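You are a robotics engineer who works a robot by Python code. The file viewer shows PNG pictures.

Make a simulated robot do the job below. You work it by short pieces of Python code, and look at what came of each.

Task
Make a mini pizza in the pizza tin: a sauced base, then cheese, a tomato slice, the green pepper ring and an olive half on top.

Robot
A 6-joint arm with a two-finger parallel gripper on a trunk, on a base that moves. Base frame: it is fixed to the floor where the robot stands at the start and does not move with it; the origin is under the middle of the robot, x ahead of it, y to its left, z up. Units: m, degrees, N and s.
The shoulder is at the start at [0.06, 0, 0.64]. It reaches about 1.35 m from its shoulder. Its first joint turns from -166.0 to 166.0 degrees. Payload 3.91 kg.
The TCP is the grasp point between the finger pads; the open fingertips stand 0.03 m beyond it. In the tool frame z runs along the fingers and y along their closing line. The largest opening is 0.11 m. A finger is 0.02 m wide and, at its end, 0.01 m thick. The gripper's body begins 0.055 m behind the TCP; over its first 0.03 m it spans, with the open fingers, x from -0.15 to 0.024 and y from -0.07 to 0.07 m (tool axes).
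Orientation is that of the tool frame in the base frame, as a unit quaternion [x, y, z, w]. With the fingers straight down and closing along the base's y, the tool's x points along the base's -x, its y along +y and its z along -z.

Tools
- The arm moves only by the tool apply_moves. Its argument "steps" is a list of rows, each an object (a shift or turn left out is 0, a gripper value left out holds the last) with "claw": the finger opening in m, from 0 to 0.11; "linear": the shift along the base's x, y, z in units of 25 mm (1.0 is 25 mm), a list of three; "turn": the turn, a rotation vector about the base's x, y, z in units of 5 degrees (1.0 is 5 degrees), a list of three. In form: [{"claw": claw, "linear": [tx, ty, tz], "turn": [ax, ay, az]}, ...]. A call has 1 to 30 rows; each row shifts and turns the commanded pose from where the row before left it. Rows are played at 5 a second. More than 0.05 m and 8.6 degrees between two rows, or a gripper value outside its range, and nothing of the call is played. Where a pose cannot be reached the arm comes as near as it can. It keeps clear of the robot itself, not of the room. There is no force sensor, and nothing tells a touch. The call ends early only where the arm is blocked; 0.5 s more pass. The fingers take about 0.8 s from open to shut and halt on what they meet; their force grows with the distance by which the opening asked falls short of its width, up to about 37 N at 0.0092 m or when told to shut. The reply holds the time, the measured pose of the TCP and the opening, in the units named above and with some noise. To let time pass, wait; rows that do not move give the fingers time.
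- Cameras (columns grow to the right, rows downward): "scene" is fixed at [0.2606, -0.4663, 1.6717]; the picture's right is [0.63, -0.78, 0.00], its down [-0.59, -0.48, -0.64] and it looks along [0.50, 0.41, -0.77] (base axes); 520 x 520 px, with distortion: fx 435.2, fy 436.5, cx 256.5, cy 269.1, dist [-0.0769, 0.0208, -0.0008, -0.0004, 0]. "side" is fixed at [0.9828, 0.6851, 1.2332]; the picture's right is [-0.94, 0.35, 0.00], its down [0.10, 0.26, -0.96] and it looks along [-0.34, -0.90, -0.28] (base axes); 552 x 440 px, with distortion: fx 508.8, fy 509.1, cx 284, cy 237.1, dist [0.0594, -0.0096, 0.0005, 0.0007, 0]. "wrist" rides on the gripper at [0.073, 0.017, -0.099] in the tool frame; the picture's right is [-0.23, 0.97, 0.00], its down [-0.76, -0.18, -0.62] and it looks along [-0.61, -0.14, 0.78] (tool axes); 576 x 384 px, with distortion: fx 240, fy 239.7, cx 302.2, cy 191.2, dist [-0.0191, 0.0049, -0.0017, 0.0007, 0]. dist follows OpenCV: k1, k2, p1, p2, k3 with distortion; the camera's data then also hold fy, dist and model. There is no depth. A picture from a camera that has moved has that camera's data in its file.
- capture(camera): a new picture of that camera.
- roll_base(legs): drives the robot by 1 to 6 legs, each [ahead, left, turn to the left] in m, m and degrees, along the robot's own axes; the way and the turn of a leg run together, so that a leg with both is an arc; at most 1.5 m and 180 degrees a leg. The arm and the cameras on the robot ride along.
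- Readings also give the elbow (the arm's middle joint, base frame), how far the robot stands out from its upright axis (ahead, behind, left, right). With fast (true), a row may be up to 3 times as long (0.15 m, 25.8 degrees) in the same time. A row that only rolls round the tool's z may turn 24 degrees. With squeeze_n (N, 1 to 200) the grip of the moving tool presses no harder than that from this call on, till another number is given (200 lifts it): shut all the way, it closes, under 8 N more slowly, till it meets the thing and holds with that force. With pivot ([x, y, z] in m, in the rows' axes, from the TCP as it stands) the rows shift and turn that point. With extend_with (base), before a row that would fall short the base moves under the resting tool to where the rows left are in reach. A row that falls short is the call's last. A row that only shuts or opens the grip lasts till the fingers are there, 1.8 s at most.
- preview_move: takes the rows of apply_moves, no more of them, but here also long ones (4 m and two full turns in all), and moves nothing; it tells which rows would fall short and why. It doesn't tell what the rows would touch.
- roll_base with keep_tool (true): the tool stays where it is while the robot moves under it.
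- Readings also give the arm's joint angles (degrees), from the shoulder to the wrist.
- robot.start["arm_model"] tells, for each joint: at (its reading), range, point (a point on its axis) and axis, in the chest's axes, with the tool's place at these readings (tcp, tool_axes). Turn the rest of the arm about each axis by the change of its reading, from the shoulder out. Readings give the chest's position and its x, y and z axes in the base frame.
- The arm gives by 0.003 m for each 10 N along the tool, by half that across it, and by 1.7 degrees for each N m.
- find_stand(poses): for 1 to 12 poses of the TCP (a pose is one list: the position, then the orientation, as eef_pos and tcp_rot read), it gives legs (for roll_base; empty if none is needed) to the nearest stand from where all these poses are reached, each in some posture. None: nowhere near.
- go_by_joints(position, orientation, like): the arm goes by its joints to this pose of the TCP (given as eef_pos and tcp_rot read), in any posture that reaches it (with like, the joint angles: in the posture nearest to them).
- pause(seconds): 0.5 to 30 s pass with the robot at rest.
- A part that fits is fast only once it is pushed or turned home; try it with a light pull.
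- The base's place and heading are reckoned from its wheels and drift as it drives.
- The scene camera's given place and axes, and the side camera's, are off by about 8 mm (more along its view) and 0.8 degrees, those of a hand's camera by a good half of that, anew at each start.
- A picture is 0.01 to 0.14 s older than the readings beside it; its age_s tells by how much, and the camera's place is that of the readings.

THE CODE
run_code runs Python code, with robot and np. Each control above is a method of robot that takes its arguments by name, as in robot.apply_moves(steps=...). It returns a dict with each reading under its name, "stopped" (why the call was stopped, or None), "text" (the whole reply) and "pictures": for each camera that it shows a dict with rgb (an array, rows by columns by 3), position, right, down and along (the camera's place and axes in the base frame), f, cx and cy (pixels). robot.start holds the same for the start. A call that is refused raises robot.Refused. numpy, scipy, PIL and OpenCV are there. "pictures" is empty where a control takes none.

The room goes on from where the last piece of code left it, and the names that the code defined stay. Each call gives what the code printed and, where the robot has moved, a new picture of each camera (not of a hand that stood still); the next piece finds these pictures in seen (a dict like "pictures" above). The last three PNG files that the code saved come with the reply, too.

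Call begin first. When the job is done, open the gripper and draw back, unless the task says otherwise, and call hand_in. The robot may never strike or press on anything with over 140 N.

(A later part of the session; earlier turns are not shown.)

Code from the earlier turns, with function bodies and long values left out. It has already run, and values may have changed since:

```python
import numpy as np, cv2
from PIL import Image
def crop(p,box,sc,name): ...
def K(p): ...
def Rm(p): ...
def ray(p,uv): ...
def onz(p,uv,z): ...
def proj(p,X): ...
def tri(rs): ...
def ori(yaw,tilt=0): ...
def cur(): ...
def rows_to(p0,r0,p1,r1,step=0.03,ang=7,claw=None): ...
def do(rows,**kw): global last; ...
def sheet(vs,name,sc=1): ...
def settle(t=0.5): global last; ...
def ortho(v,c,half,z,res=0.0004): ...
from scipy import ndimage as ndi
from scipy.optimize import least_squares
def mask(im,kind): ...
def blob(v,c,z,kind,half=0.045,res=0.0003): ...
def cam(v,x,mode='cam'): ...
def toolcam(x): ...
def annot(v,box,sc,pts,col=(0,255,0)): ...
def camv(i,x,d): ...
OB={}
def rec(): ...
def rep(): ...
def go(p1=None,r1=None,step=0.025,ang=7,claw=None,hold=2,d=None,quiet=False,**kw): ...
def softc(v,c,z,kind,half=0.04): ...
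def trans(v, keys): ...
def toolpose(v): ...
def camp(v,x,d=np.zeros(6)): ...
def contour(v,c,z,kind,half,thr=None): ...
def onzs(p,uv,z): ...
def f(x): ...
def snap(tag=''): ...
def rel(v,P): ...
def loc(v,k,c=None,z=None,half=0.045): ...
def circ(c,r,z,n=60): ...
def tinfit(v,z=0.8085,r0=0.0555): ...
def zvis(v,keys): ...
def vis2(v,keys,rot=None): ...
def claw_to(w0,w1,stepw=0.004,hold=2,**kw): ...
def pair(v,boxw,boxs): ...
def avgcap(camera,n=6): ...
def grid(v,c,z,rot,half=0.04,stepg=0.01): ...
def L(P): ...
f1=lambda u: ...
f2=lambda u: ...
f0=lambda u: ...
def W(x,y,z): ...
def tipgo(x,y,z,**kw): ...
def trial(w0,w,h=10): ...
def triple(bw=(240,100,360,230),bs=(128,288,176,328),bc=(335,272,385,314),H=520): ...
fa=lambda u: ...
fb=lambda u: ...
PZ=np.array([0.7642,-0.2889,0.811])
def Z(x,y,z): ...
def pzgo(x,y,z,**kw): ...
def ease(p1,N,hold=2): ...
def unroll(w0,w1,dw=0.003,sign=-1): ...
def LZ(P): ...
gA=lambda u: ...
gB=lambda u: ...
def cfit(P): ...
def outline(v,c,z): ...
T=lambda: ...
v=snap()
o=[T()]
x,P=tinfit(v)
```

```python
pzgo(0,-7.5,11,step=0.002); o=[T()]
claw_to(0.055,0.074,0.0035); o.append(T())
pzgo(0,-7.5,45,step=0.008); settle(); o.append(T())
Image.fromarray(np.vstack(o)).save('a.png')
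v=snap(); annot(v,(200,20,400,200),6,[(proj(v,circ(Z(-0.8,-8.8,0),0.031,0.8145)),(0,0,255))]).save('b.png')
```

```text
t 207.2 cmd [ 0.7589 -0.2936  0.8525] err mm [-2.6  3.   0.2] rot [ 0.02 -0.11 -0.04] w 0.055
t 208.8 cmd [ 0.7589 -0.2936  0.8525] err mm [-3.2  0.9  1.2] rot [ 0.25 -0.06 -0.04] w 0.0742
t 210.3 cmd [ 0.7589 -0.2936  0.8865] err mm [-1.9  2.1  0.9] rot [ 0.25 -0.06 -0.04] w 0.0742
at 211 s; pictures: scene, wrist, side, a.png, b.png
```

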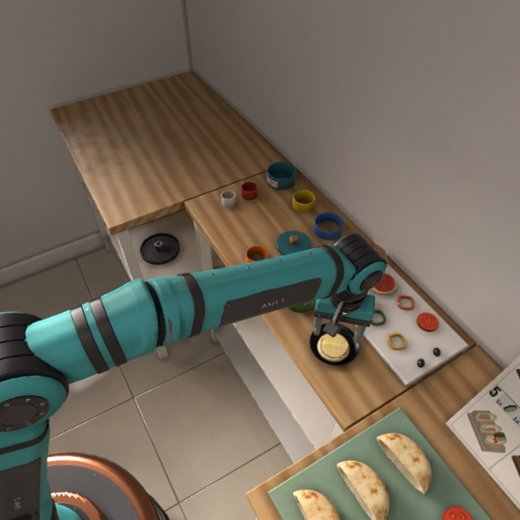

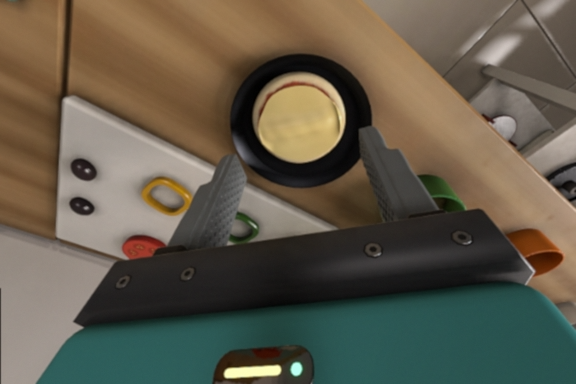

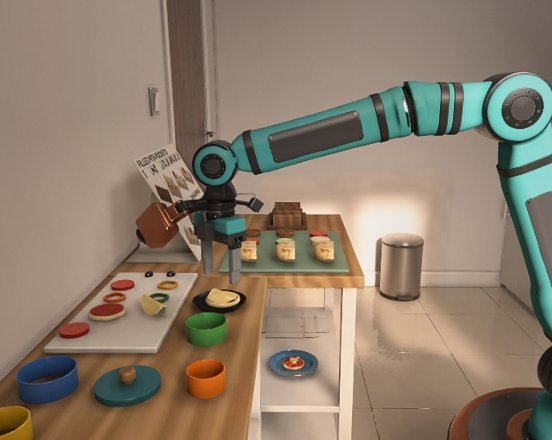

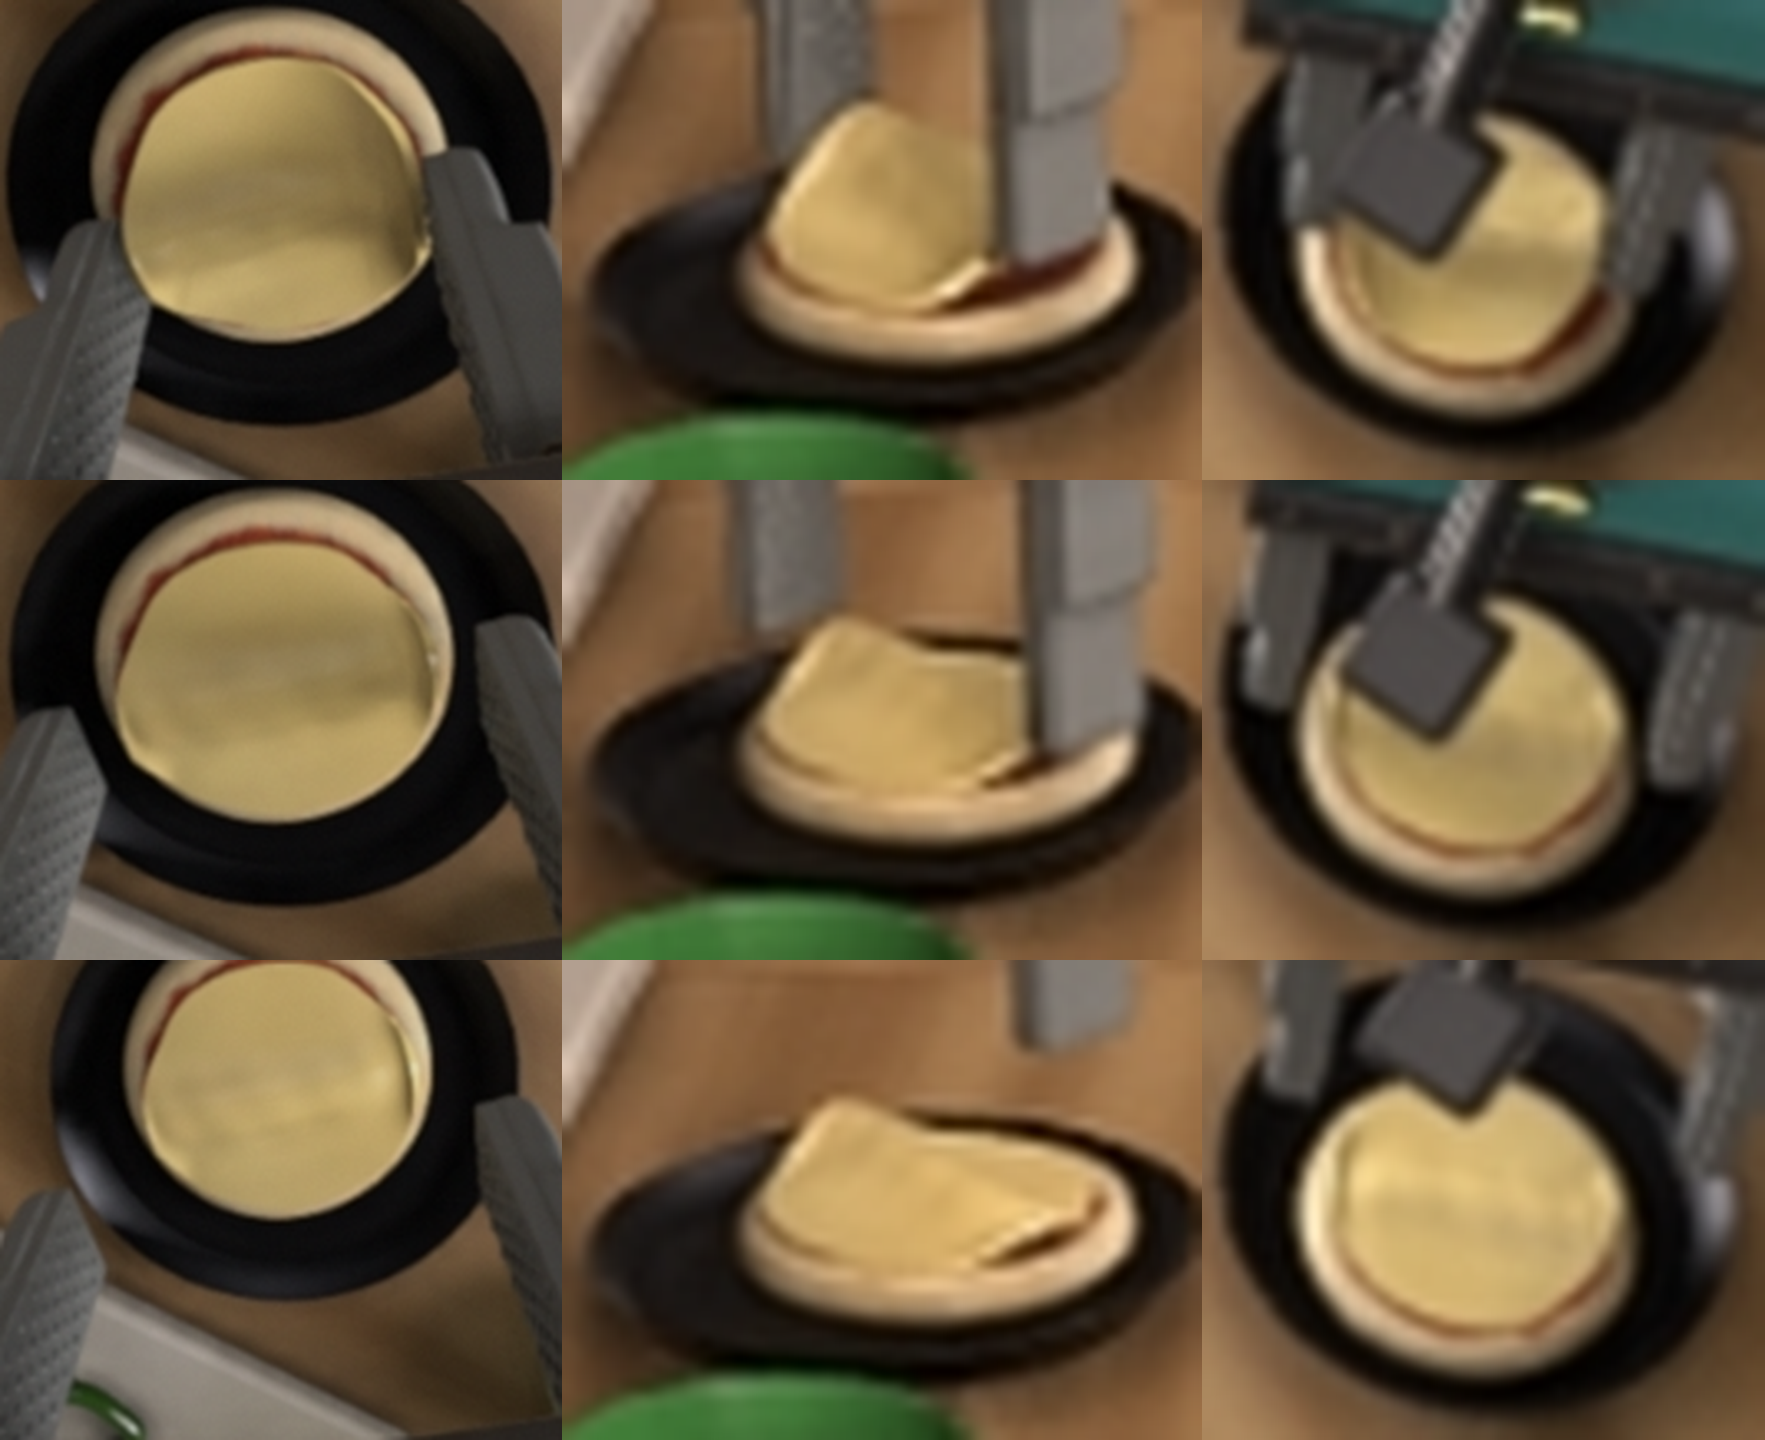

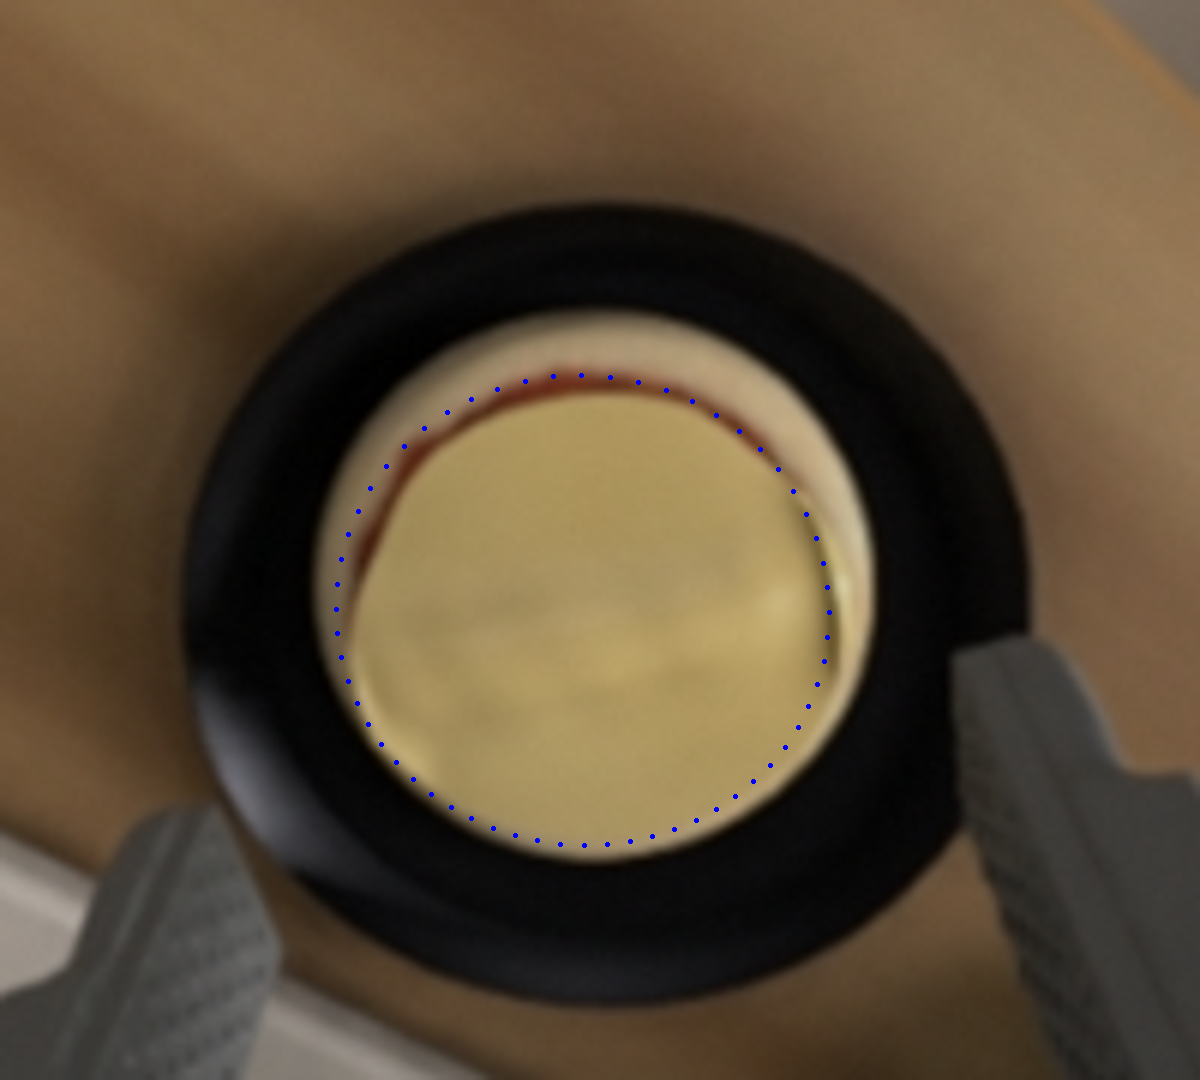

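```python
def basefit(v,z=0.807,c=None,r0=0.0355,skip=None):
    f=v['rgb'].astype(np.float32); ch=f[...,0]; pts=[]
    for a in np.linspace(0,2*np.pi,90,endpoint=False):
        rr=np.linspace(r0-0.005,r0+0.007,49); P=np.c_[c[0]+rr*np.cos(a),c[1]+rr*np.sin(a),np.full(49,z)]
        uv=proj(v,P); val=ndi.map_coordinates(ch,[uv[:,1],uv[:,0]],order=1)
        if val[-6:].max()>45 or val.max()<80: continue
        th=(val.max()+val[-6:].mean())*0.45; j=np.where(val>th)[0].max(); pts.append(P[j])
    P=np.array(pts)
    so=least_squares(lambda x:np.hypot(P[:,0]-x[0],P[:,1]-x[1])-x[2],[*c[:2],r0],loss='soft_l1',f_scale=0.0003)
    print('base',len(P),so.x,'rms',np.std(so.fun).round(5),'in tool',rel(v,[*so.x[:2],z]),'LZ',LZ([*so.x[:2],0.811])); return so.x
xb=basefit(v,c=Z(0,-8.5,0)); x,P=tinfit(v); print(LZ([*x[:2],0.811]))
pzgo(0.5,-4.5,9,step=0.008,claw=0.078); settle(); v=snap(); xb=basefit(v,c=Z(0,-8.5,0)); x,P=tinfit(v)
```

```text
base 90 [ 0.7571 -0.2915  0.0363] rms 0.00031 in tool [-0.2 -0.3 80.4] LZ [ 0.6 -7.6  0. ]
tin 99 [ 0.7642 -0.2886  0.0558] rms 0.00015 in tool [-7.9 -0.7 78.9]
[0.2 0.1 0. ]
t 212.6 cmd [ 0.7614 -0.2918  0.8505] err mm [-2.3  1.8  1.1] rot [-0.11 -0.02 -0.18] w 0.0785
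base 90 [ 0.7566 -0.2917  0.0364] rms 0.00031 in tool [ 2.3 -0.8 44.1] LZ [ 0.6 -8.1  0. ]
tin 92 [ 0.7633 -0.2888  0.0557] rms 0.00013 in tool [-5.  -1.  42.6]
at 213 s; pictures: scene, wrist, side
```

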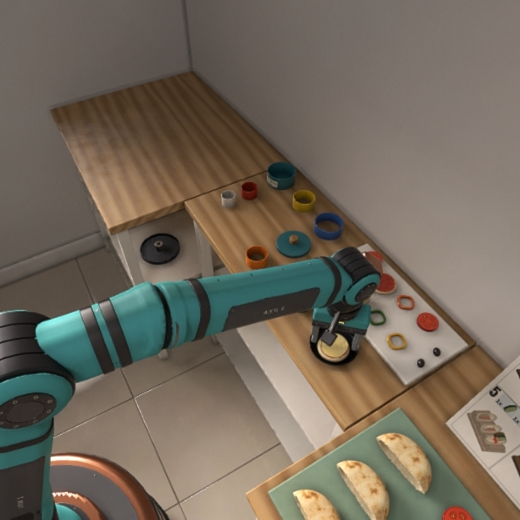

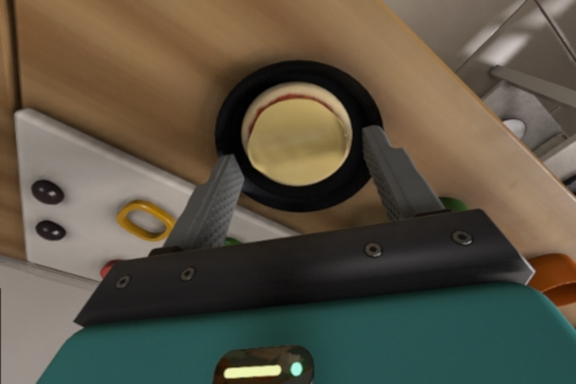

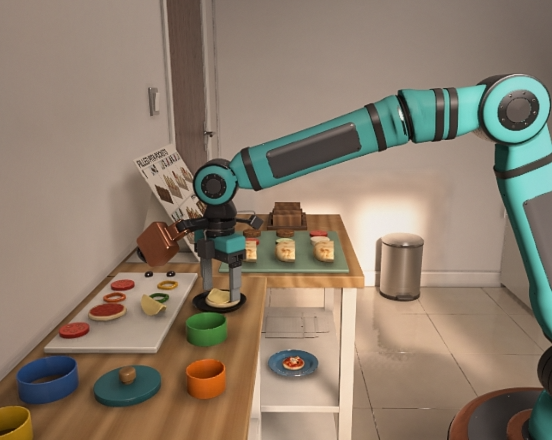

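```python
do([{'claw':0.075},{},{}]); pzgo(0.3,-5,-4,step=0.003)
do([{'claw':0.064}]+[{}]*5,squeeze_n=6); rep(); o=[T()]
v=snap(); x,P=tinfit(v); xb=basefit(v,c=Z(0,-8,0))
print(LZ([*xb[:2],0])-LZ([*x[:2],0]))
Image.fromarray(np.vstack(o)).save('a.png')
```

```text
t 215.3 cmd [ 0.761  -0.2922  0.8375] err mm [-2.6  1.4  2.1] rot [ 0.02 -0.11 -0.18] w 0.0751
t 217.1 cmd [ 0.761  -0.2922  0.8375] err mm [-2.2  1.6  0.7] rot [ 0.22  0.05 -0.18] w 0.07
tin 87 [ 0.7637 -0.289   0.0557] rms 0.00011 in tool [-4.7 -0.6 29.5]
base 73 [ 0.7569 -0.2915  0.0366] rms 0.00032 in tool [ 2.5 -0.1 31. ] LZ [ 0.7 -7.7  0. ]
[ 0.6 -7.2  0. ]
at 217 s; pictures: scene, wrist, side, a.png
```

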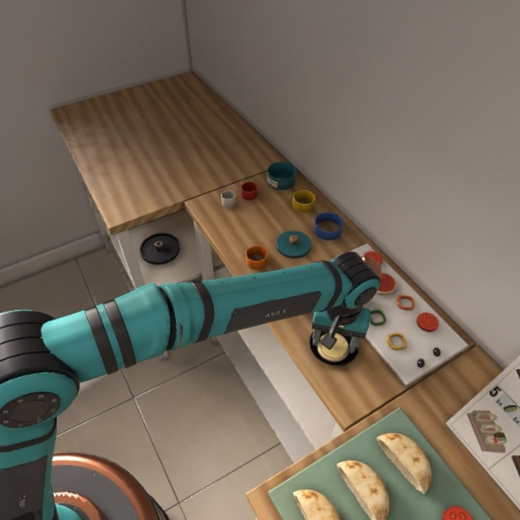

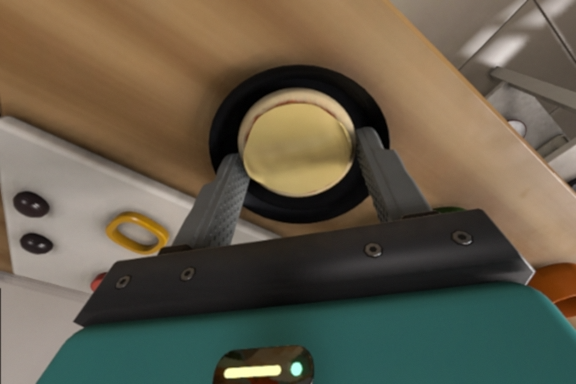

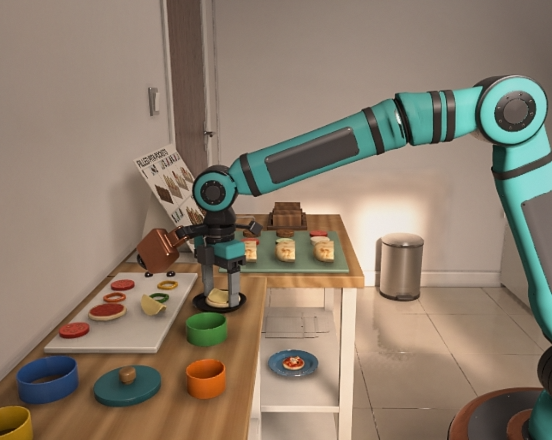

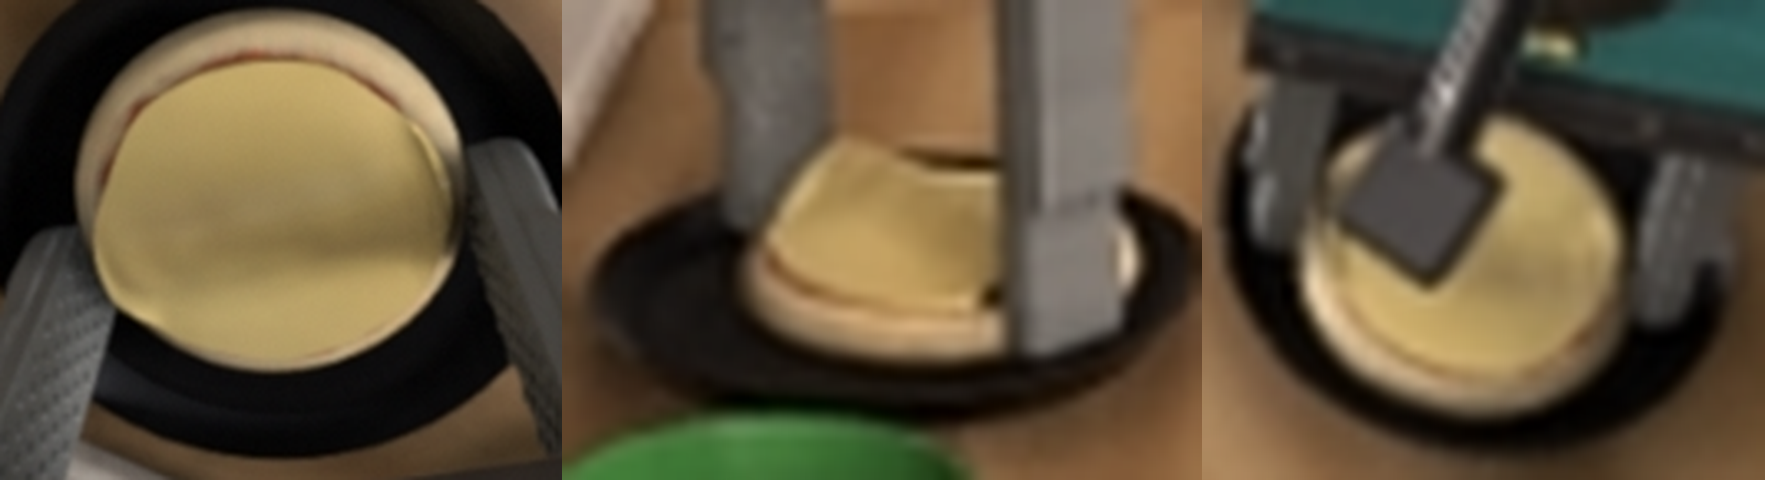

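```python
pzgo(0.3,-5,-2,step=0.001,hold=1); pzgo(-0.2,2.2,-2,step=0.002); 
v=snap(); x,P=tinfit(v); xb=basefit(v,c=Z(0,0,0),z=0.809); print(LZ([*xb[:2],0])-LZ([*x[:2],0]))
pzgo(-0.2,2.2,-4,step=0.001)
do([{'claw':0.0745}]+[{}]*4); rep()
pzgo(-0.2,2.2,8,step=0.003); pzgo(0,0,45,step=0.01,claw=0.085); settle()
v=snap(); x,P=tinfit(v); xb=basefit(v,c=Z(0,0,0)); print(LZ([*xb[:2],0])-LZ([*x[:2],0]))
Image.fromarray(triple(bw=(215,40,385,200),bs=(190,276,246,318),bc=(308,322,362,368),H=480)).save('a.png')
```

```text
t 218.0 cmd [ 0.761  -0.2922  0.8395] err mm [-2.5  1.4  1.5] rot [ 0.11  0.02 -0.18] w 0.07
t 219.3 cmd [ 0.7678 -0.2897  0.8395] err mm [-2.6  0.8  0.2] rot [ 0.22  0.05 -0.18] w 0.07
tin 92 [ 0.764  -0.2892  0.0559] rms 0.00014 in tool [ 0.4 -0.4 30.7]
base 73 [ 0.7616 -0.2899  0.0363] rms 0.00035 in tool [ 2.9  0.  30.2] LZ [ 0.2 -2.8  0. ]
[ 0.4 -2.5  0. ]
t 220.4 cmd [ 0.7678 -0.2897  0.8375] err mm [-1.5  1.3  0.7] rot [ 0.11  0.02 -0.18] w 0.07
t 221.8 cmd [ 0.7678 -0.2897  0.8375] err mm [-1.3  1.3  0.7] rot [ 0.11  0.02 -0.18] w 0.0738
t 223.3 cmd [ 0.7678 -0.2897  0.8495] err mm [-1.8  2.4  1.5] rot [ 0.22  0.05 -0.18] w 0.0739
t 224.6 cmd [ 0.7657 -0.2904  0.8865] err mm [-1.5  2.5  0.1] rot [-0.09 -0.14 -0.04] w 0.0853
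tin 104 [ 0.7644 -0.2889  0.0559] rms 0.00014 in tool [-0.8 -0.8 78. ]
base 90 [ 0.7635 -0.2901  0.0363] rms 0.00028 in tool [ 0.5 -1.5 79.5] LZ [-0.8 -1.1  0. ]
[-0.7 -1.3  0. ]
at 225 s; pictures: scene, wrist, side, a.png
```

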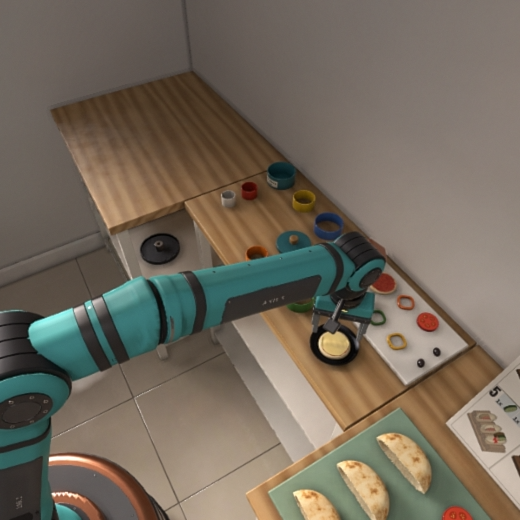

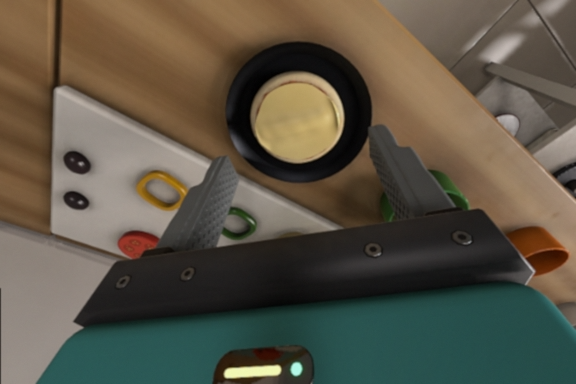

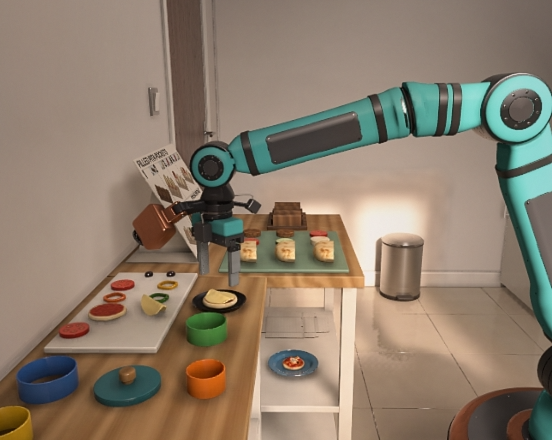

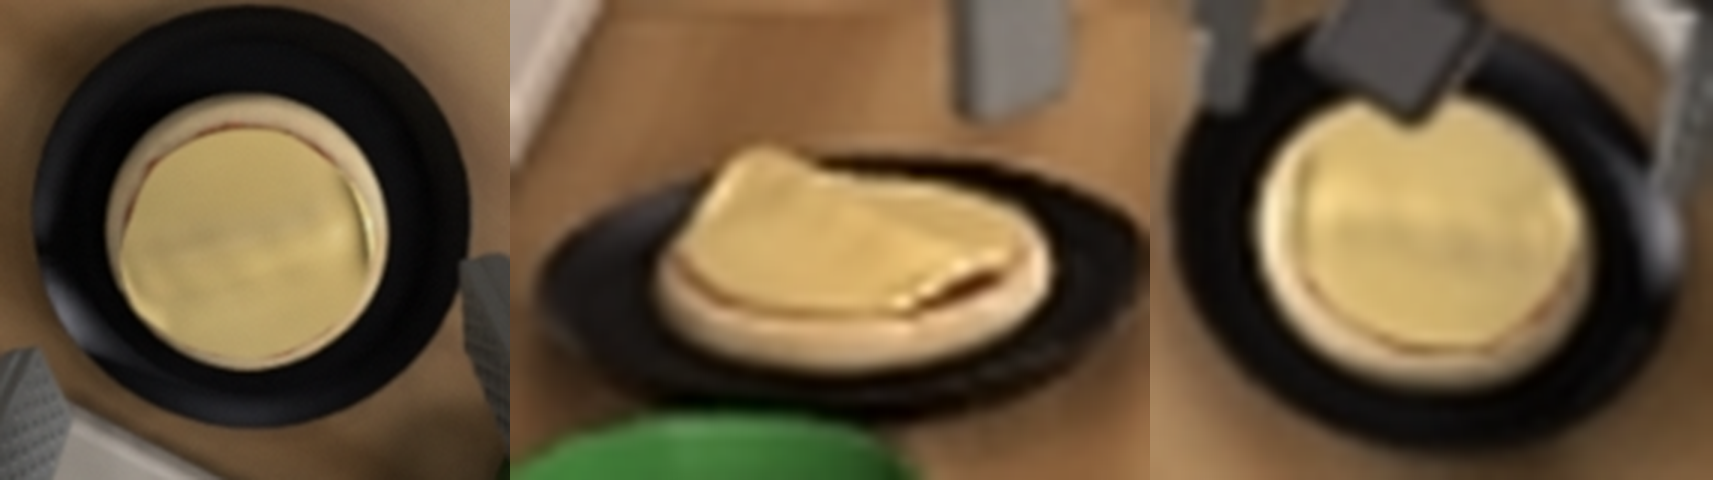

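```python
do([{'claw':0.042},{},{}],squeeze_n=200); pzgo(-0.5,0,20,step=0.008); pzgo(-0.5,0,6,step=0.002); o=[T()]
pzgo(-0.5,0,3.5,step=0.001); settle(2.0); rep(); o.append(T())
pzgo(-0.5,0,14,step=0.002); pzgo(0,0,45,step=0.01,claw=0.07); settle()
o.append(T()); Image.fromarray(np.vstack(o)).save('a.png')
```

```text
t 227.4 cmd [ 0.7659 -0.2909  0.8615] err mm [-0.7  1.1  0. ] rot [ 0.02 -0.11 -0.04] w 0.0413
t 229.5 cmd [ 0.7659 -0.2909  0.8475] err mm [-2.9  1.6  0.4] rot [ 0.02 -0.11 -0.04] w 0.0413
t 230.6 cmd [ 0.7659 -0.2909  0.845 ] err mm [-2.5  2.3  1. ] rot [ 0.02 -0.11 -0.04] w 0.0413
t 232.6 cmd [ 0.7659 -0.2909  0.845 ] err mm [-2.4  2.2  0.8] rot [ 0.02 -0.11 -0.04] w 0.0413
t 234.3 cmd [ 0.7659 -0.2909  0.8555] err mm [-2.3  0.7  0.6] rot [ 0.02 -0.11 -0.04] w 0.0413
t 235.6 cmd [ 0.7657 -0.2904  0.8865] err mm [-3.2  2.1  0.9] rot [-0.11 -0.02 -0.04] w 0.0694
at 236 s; pictures: scene, wrist, side, a.png
```

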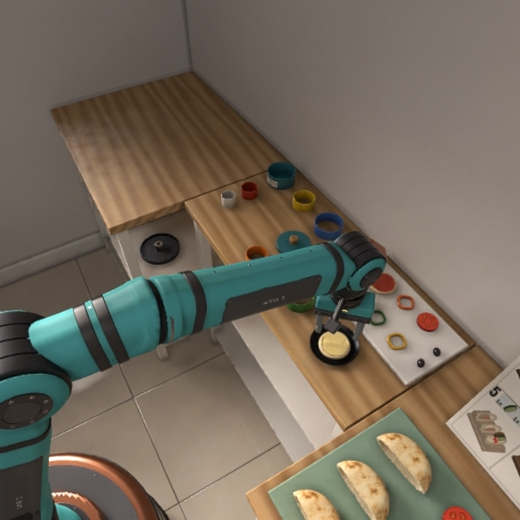

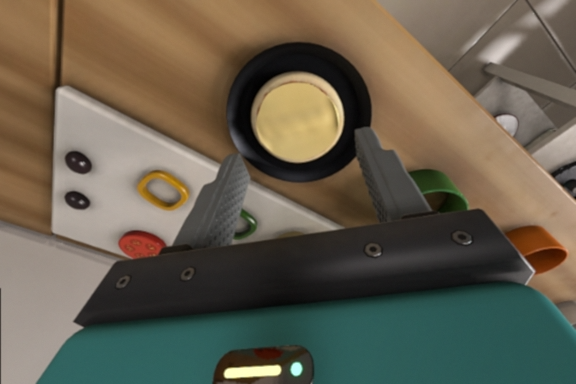

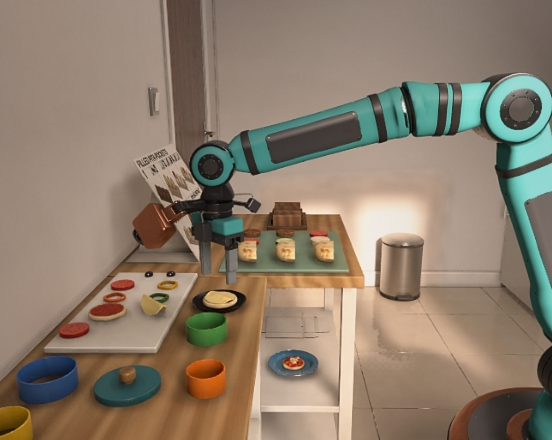

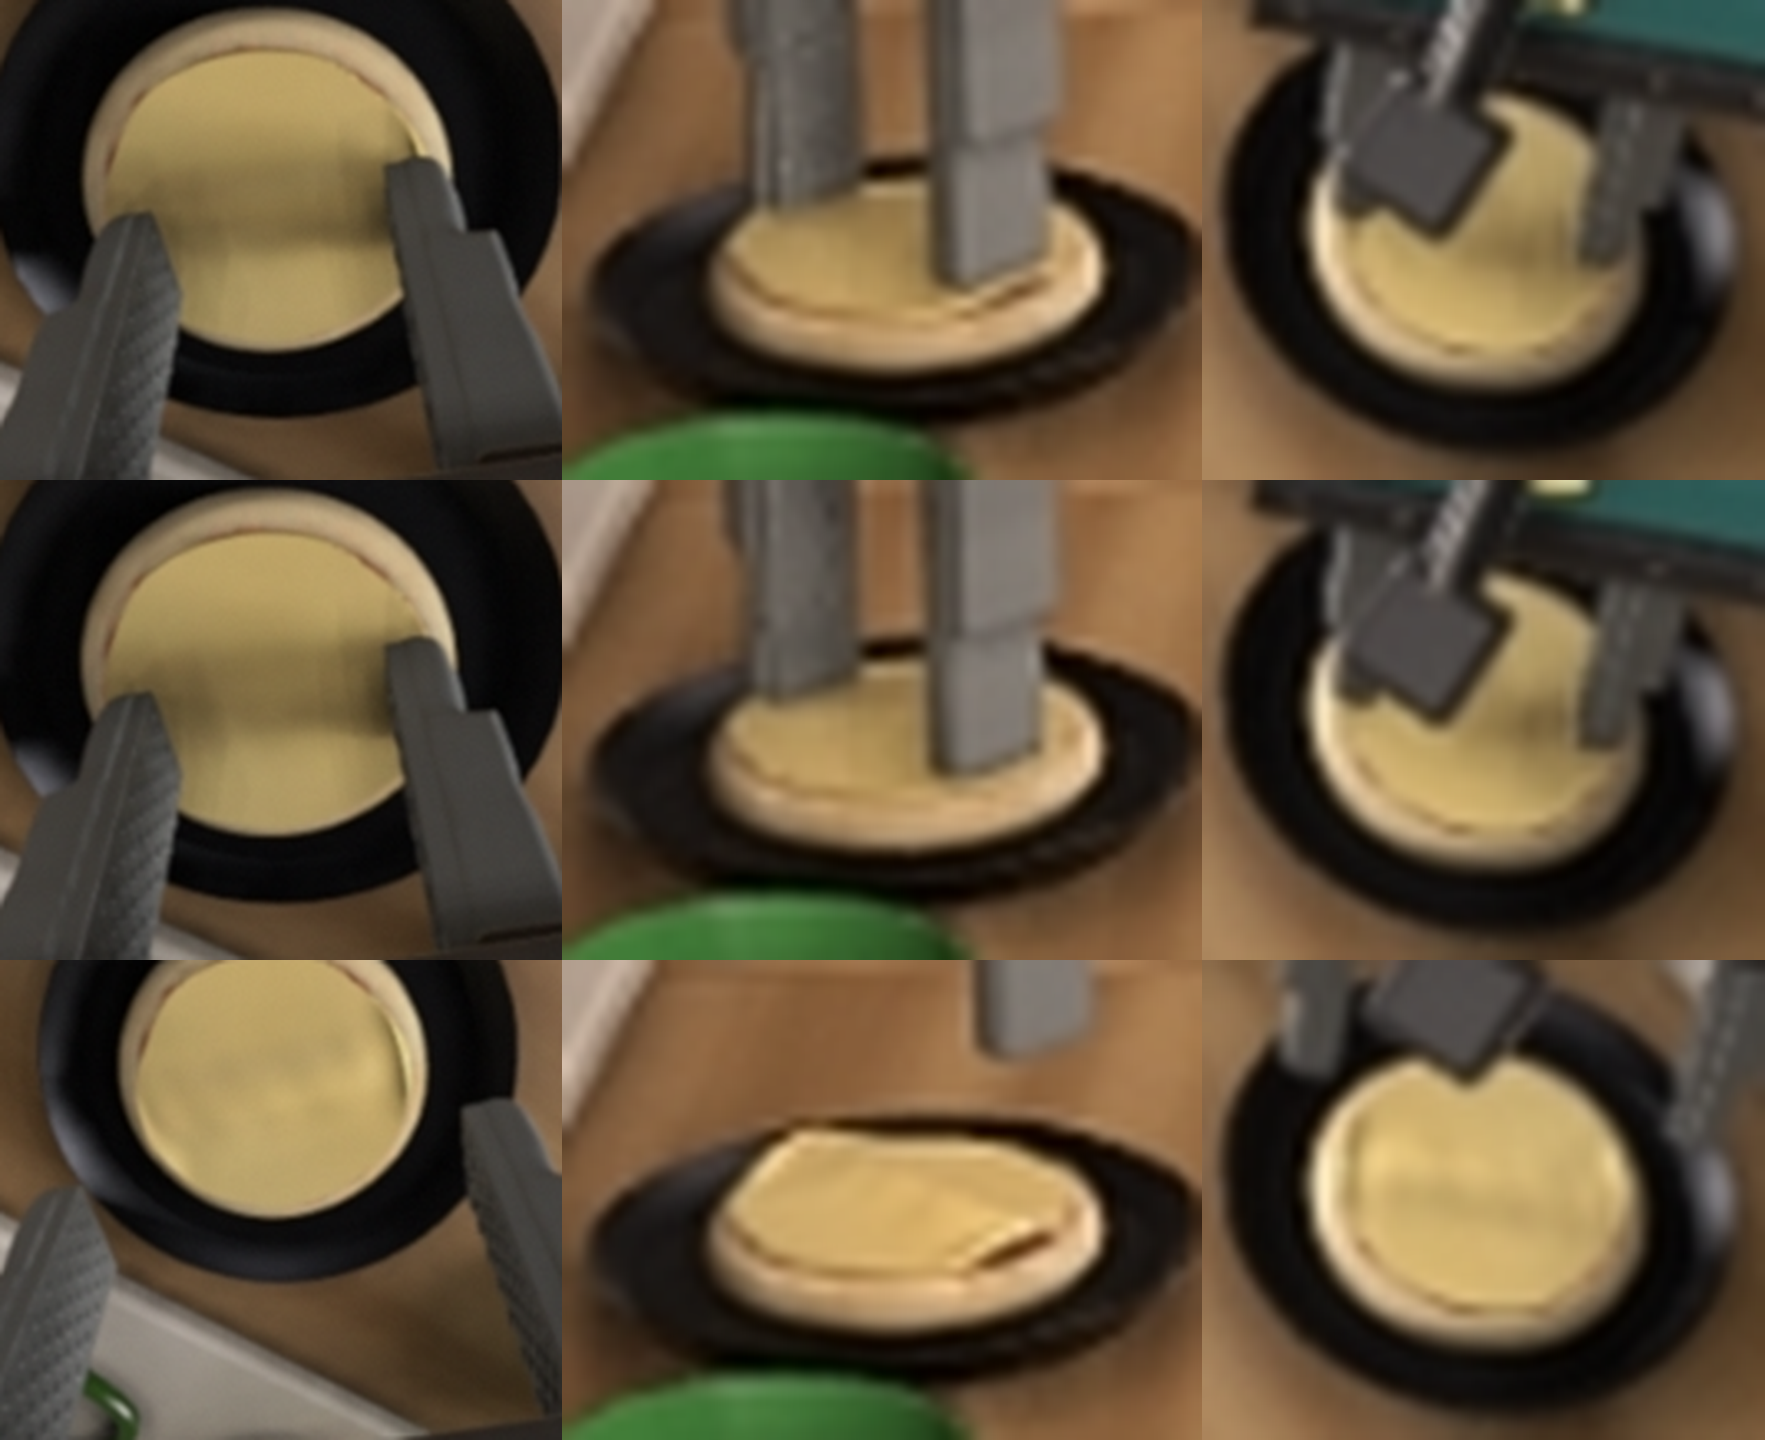

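```python
v=snap(); xb=basefit(v,c=Z(0,0,0)); b=loc(v,'cheese',c=PZ[:2],z=0.814)
go(d=[0,0,0.015],hold=0,quiet=True); tipgo(0,-30,60,step=0.02,claw=0.085); settle(); vA=snap(); crop(vA,(200,40,400,220),6,'a.png')
tipgo(0,-8,42,step=0.01); settle(); vB=snap(); crop(vB,(200,40,400,220),6,'b.png')
crop(avgcap('side',3),(128,282,180,324),20,'c.png')
```

```text
base 90 [ 0.7634 -0.2904  0.0361] rms 0.00027 in tool [ 0.4 -1.3 80. ] LZ [-1.  -1.4  0. ]
cheese [ 0.7642 -0.2918  0.814 ] dia 0.0689 in tool mm [ 0.3 -2.9 73. ]
t 238.6 cmd [ 0.8813 -0.2792  0.9025] err mm [-5.3  1.5 -0.3] rot [-0.02  0.11 -0.18] w 0.0844
t 240.3 cmd [ 0.9012 -0.2699  0.8845] err mm [-2.8  2.  -0.5] rot [-0.02  0.11 -0.18] w 0.0844
at 241 s; pictures: scene, wrist, side, a.png, b.png, c.png
```

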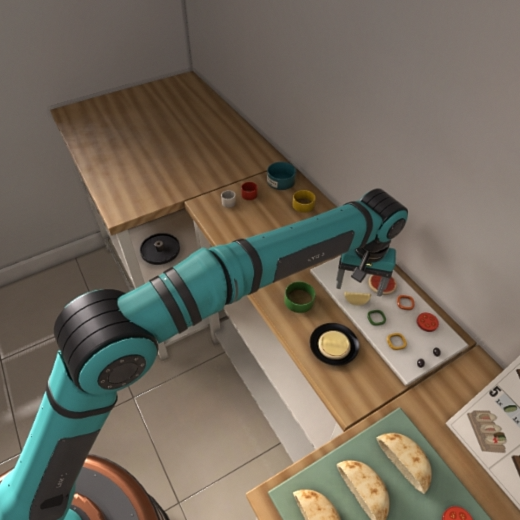

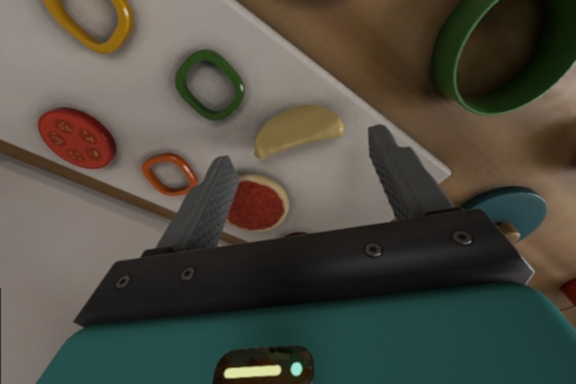

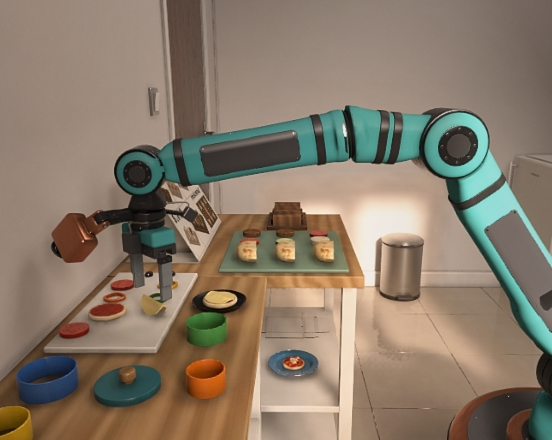

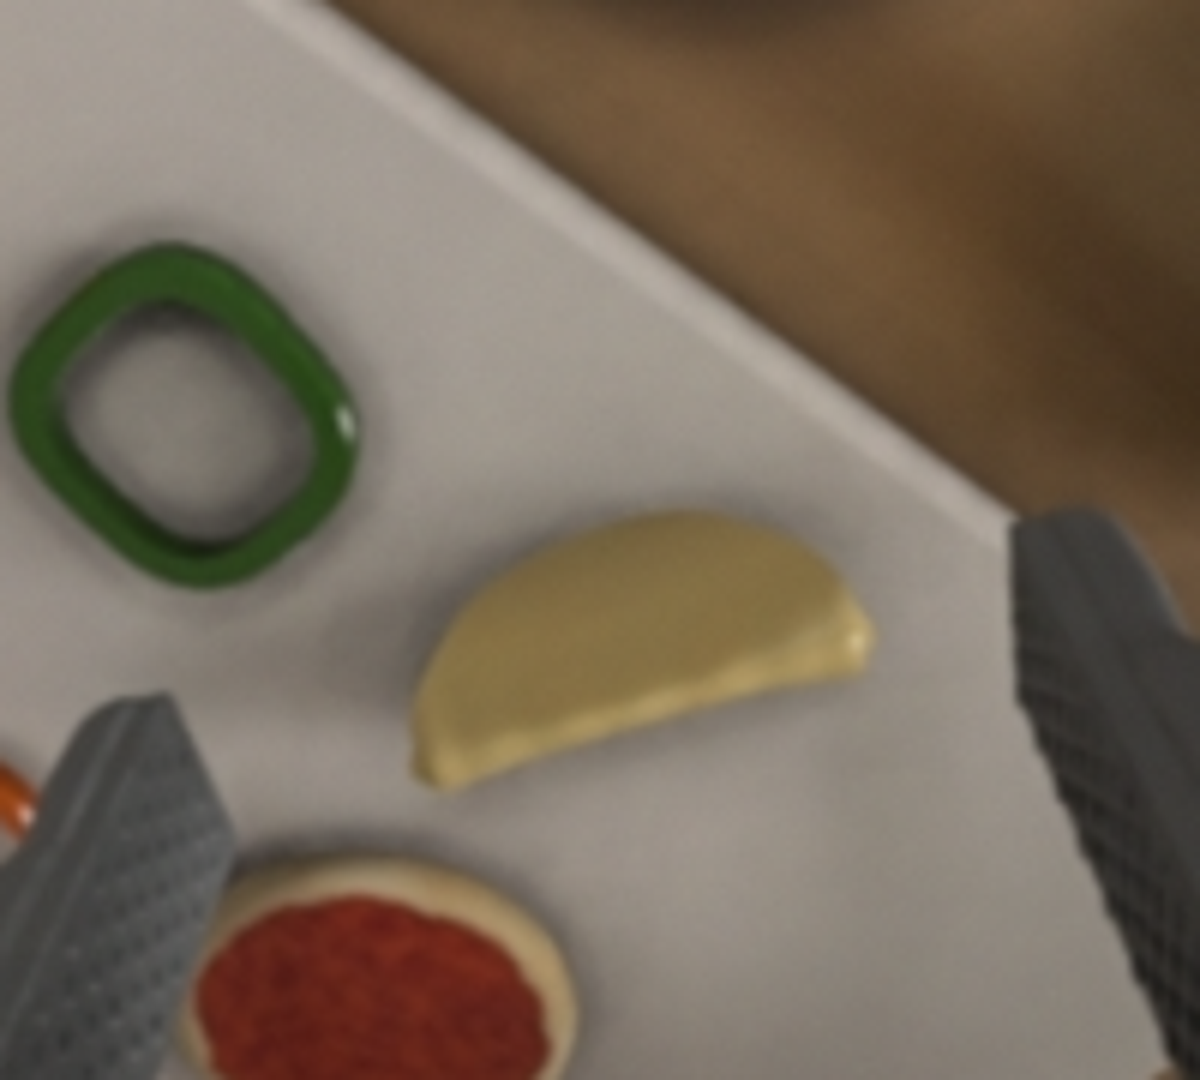

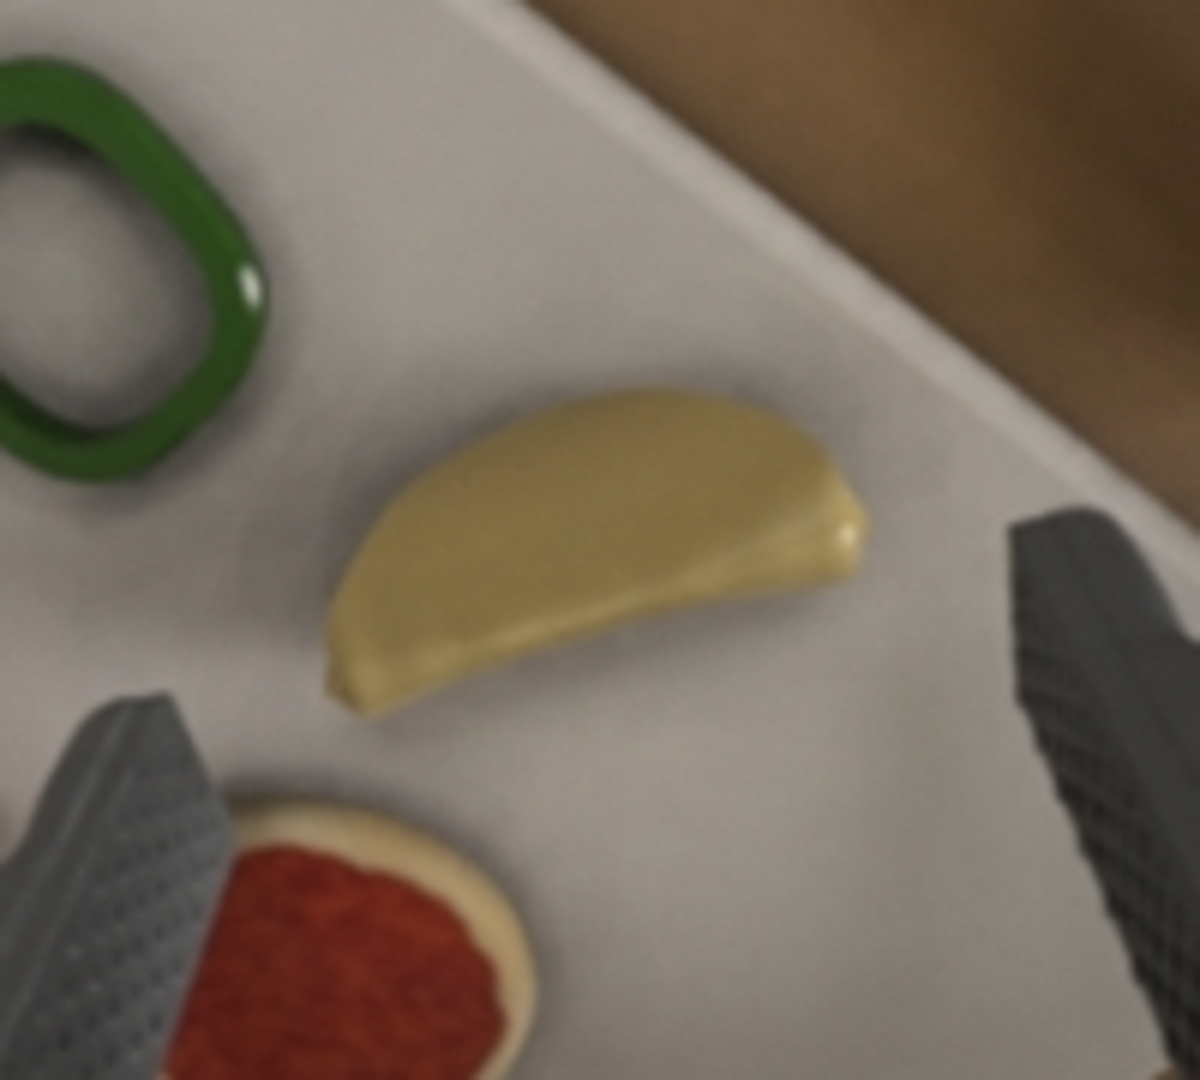

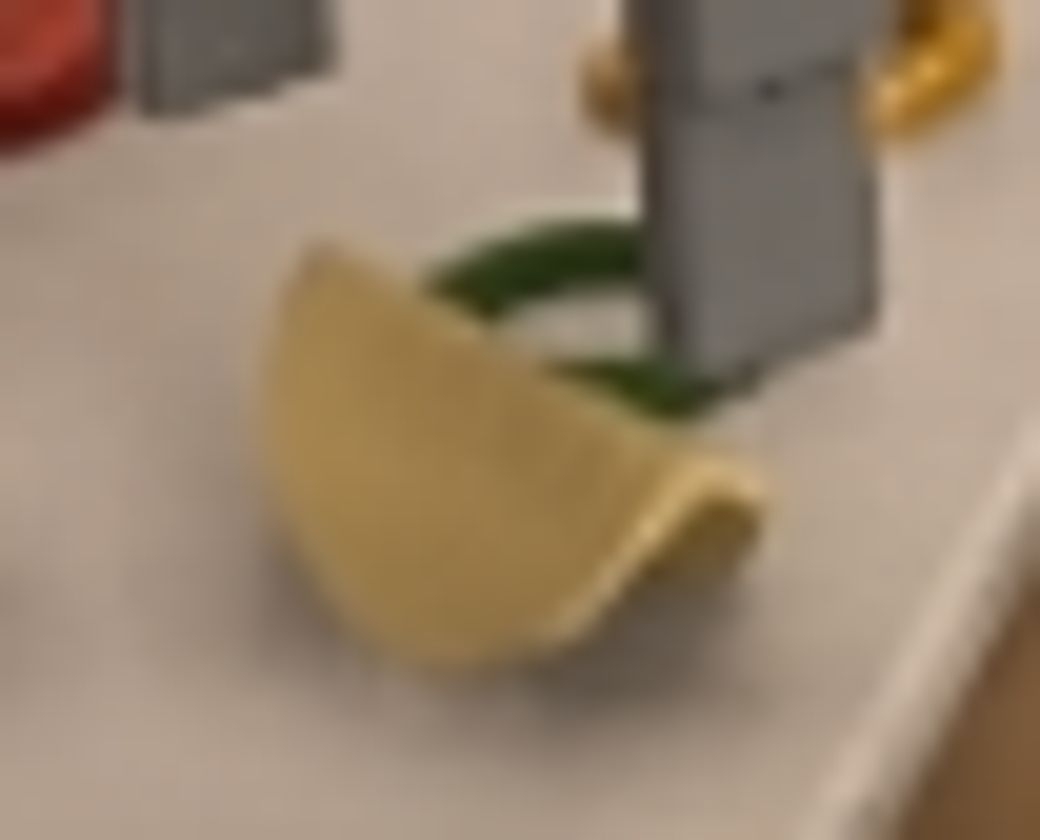

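```python
g=lambda u:np.array(u)/6+[200,40]-.5
sdv=robot.capture(camera='side')['pictures']['side']
# side camera offset from the known green ring
du=np.array([551,231])/4+[20,240]-.5-proj(sdv,OB['green']+[0,0,0.001])[0]; print(du)
gs=lambda u:np.array(u)/20+[128,282]-.5-du
for nm,a,b,c in [('near',(868,645),(862,540),(715,470)),('far',(432,780),(352,700),(322,250))]:
    X,e=tri([ray(vA,g(a)),ray(vB,g(b)),ray(sdv,gs(c))]);print(nm,L(X),np.round(e,4))
print('foot -y',L(onz(vB,g((640,390)),0.812)),'foot +y',L(onz(sdv,gs((450,675)),0.812)))
print(L(OB['green']),L(OB['base2']))
```

```text
[1.4175 0.216 ]
near [ 32.4 -12.   23.7] [0.0001 0.0009 0.0009]
far [-27.3  -7.6  29.9] [0.0005 0.0002 0.0004]
foot -y [ 10.1 -24.5   0. ] foot +y [9.5 3.4 0. ]
[-50.1 -50.3   2.4] [-58.9  55.8   7.7]
at 241 s; pictures: none, as the robot has not moved
```

```python
OFF=np.array([0.002,-0.0018,0.0])
go(W(2.5,-10,72)+OFF,ori(29)); tipgo(2.5,-10,15,step=0.006,claw=0.076)
T=lambda: triple(bw=(215,85,385,230),bs=(124,282,180,326),bc=(332,272,386,318),H=480)
claw_to(0.076,0.056,0.0035); o=[T()]
tipgo(2.5,-10,23,step=0.002); settle(1.0); o.append(T())
Image.fromarray(np.vstack(o)).save('a.png')
```

```text
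t 241.4 cmd [ 0.8989 -0.2688  0.884 ] err mm [-3.7  2.2  0.7] rot [0.11 0.03 0.07] w 0.0844
t 242.9 cmd [ 0.8989 -0.2688  0.857 ] err mm [-1.4 -0.3 -0.1] rot [0.19 0.17 0.07] w 0.0757
t 249.8 cmd [ 0.8989 -0.2688  0.857 ] err mm [-1.7  1.5  1.1] rot [0.19 0.17 0.07] w 0.0559
t 251.3 cmd [ 0.8989 -0.2688  0.865 ] err mm [-1.6  1.5  0.4] rot [0.08 0.14 0.07] w 0.0559
at 252 s; pictures: scene, wrist, side, a.png
```

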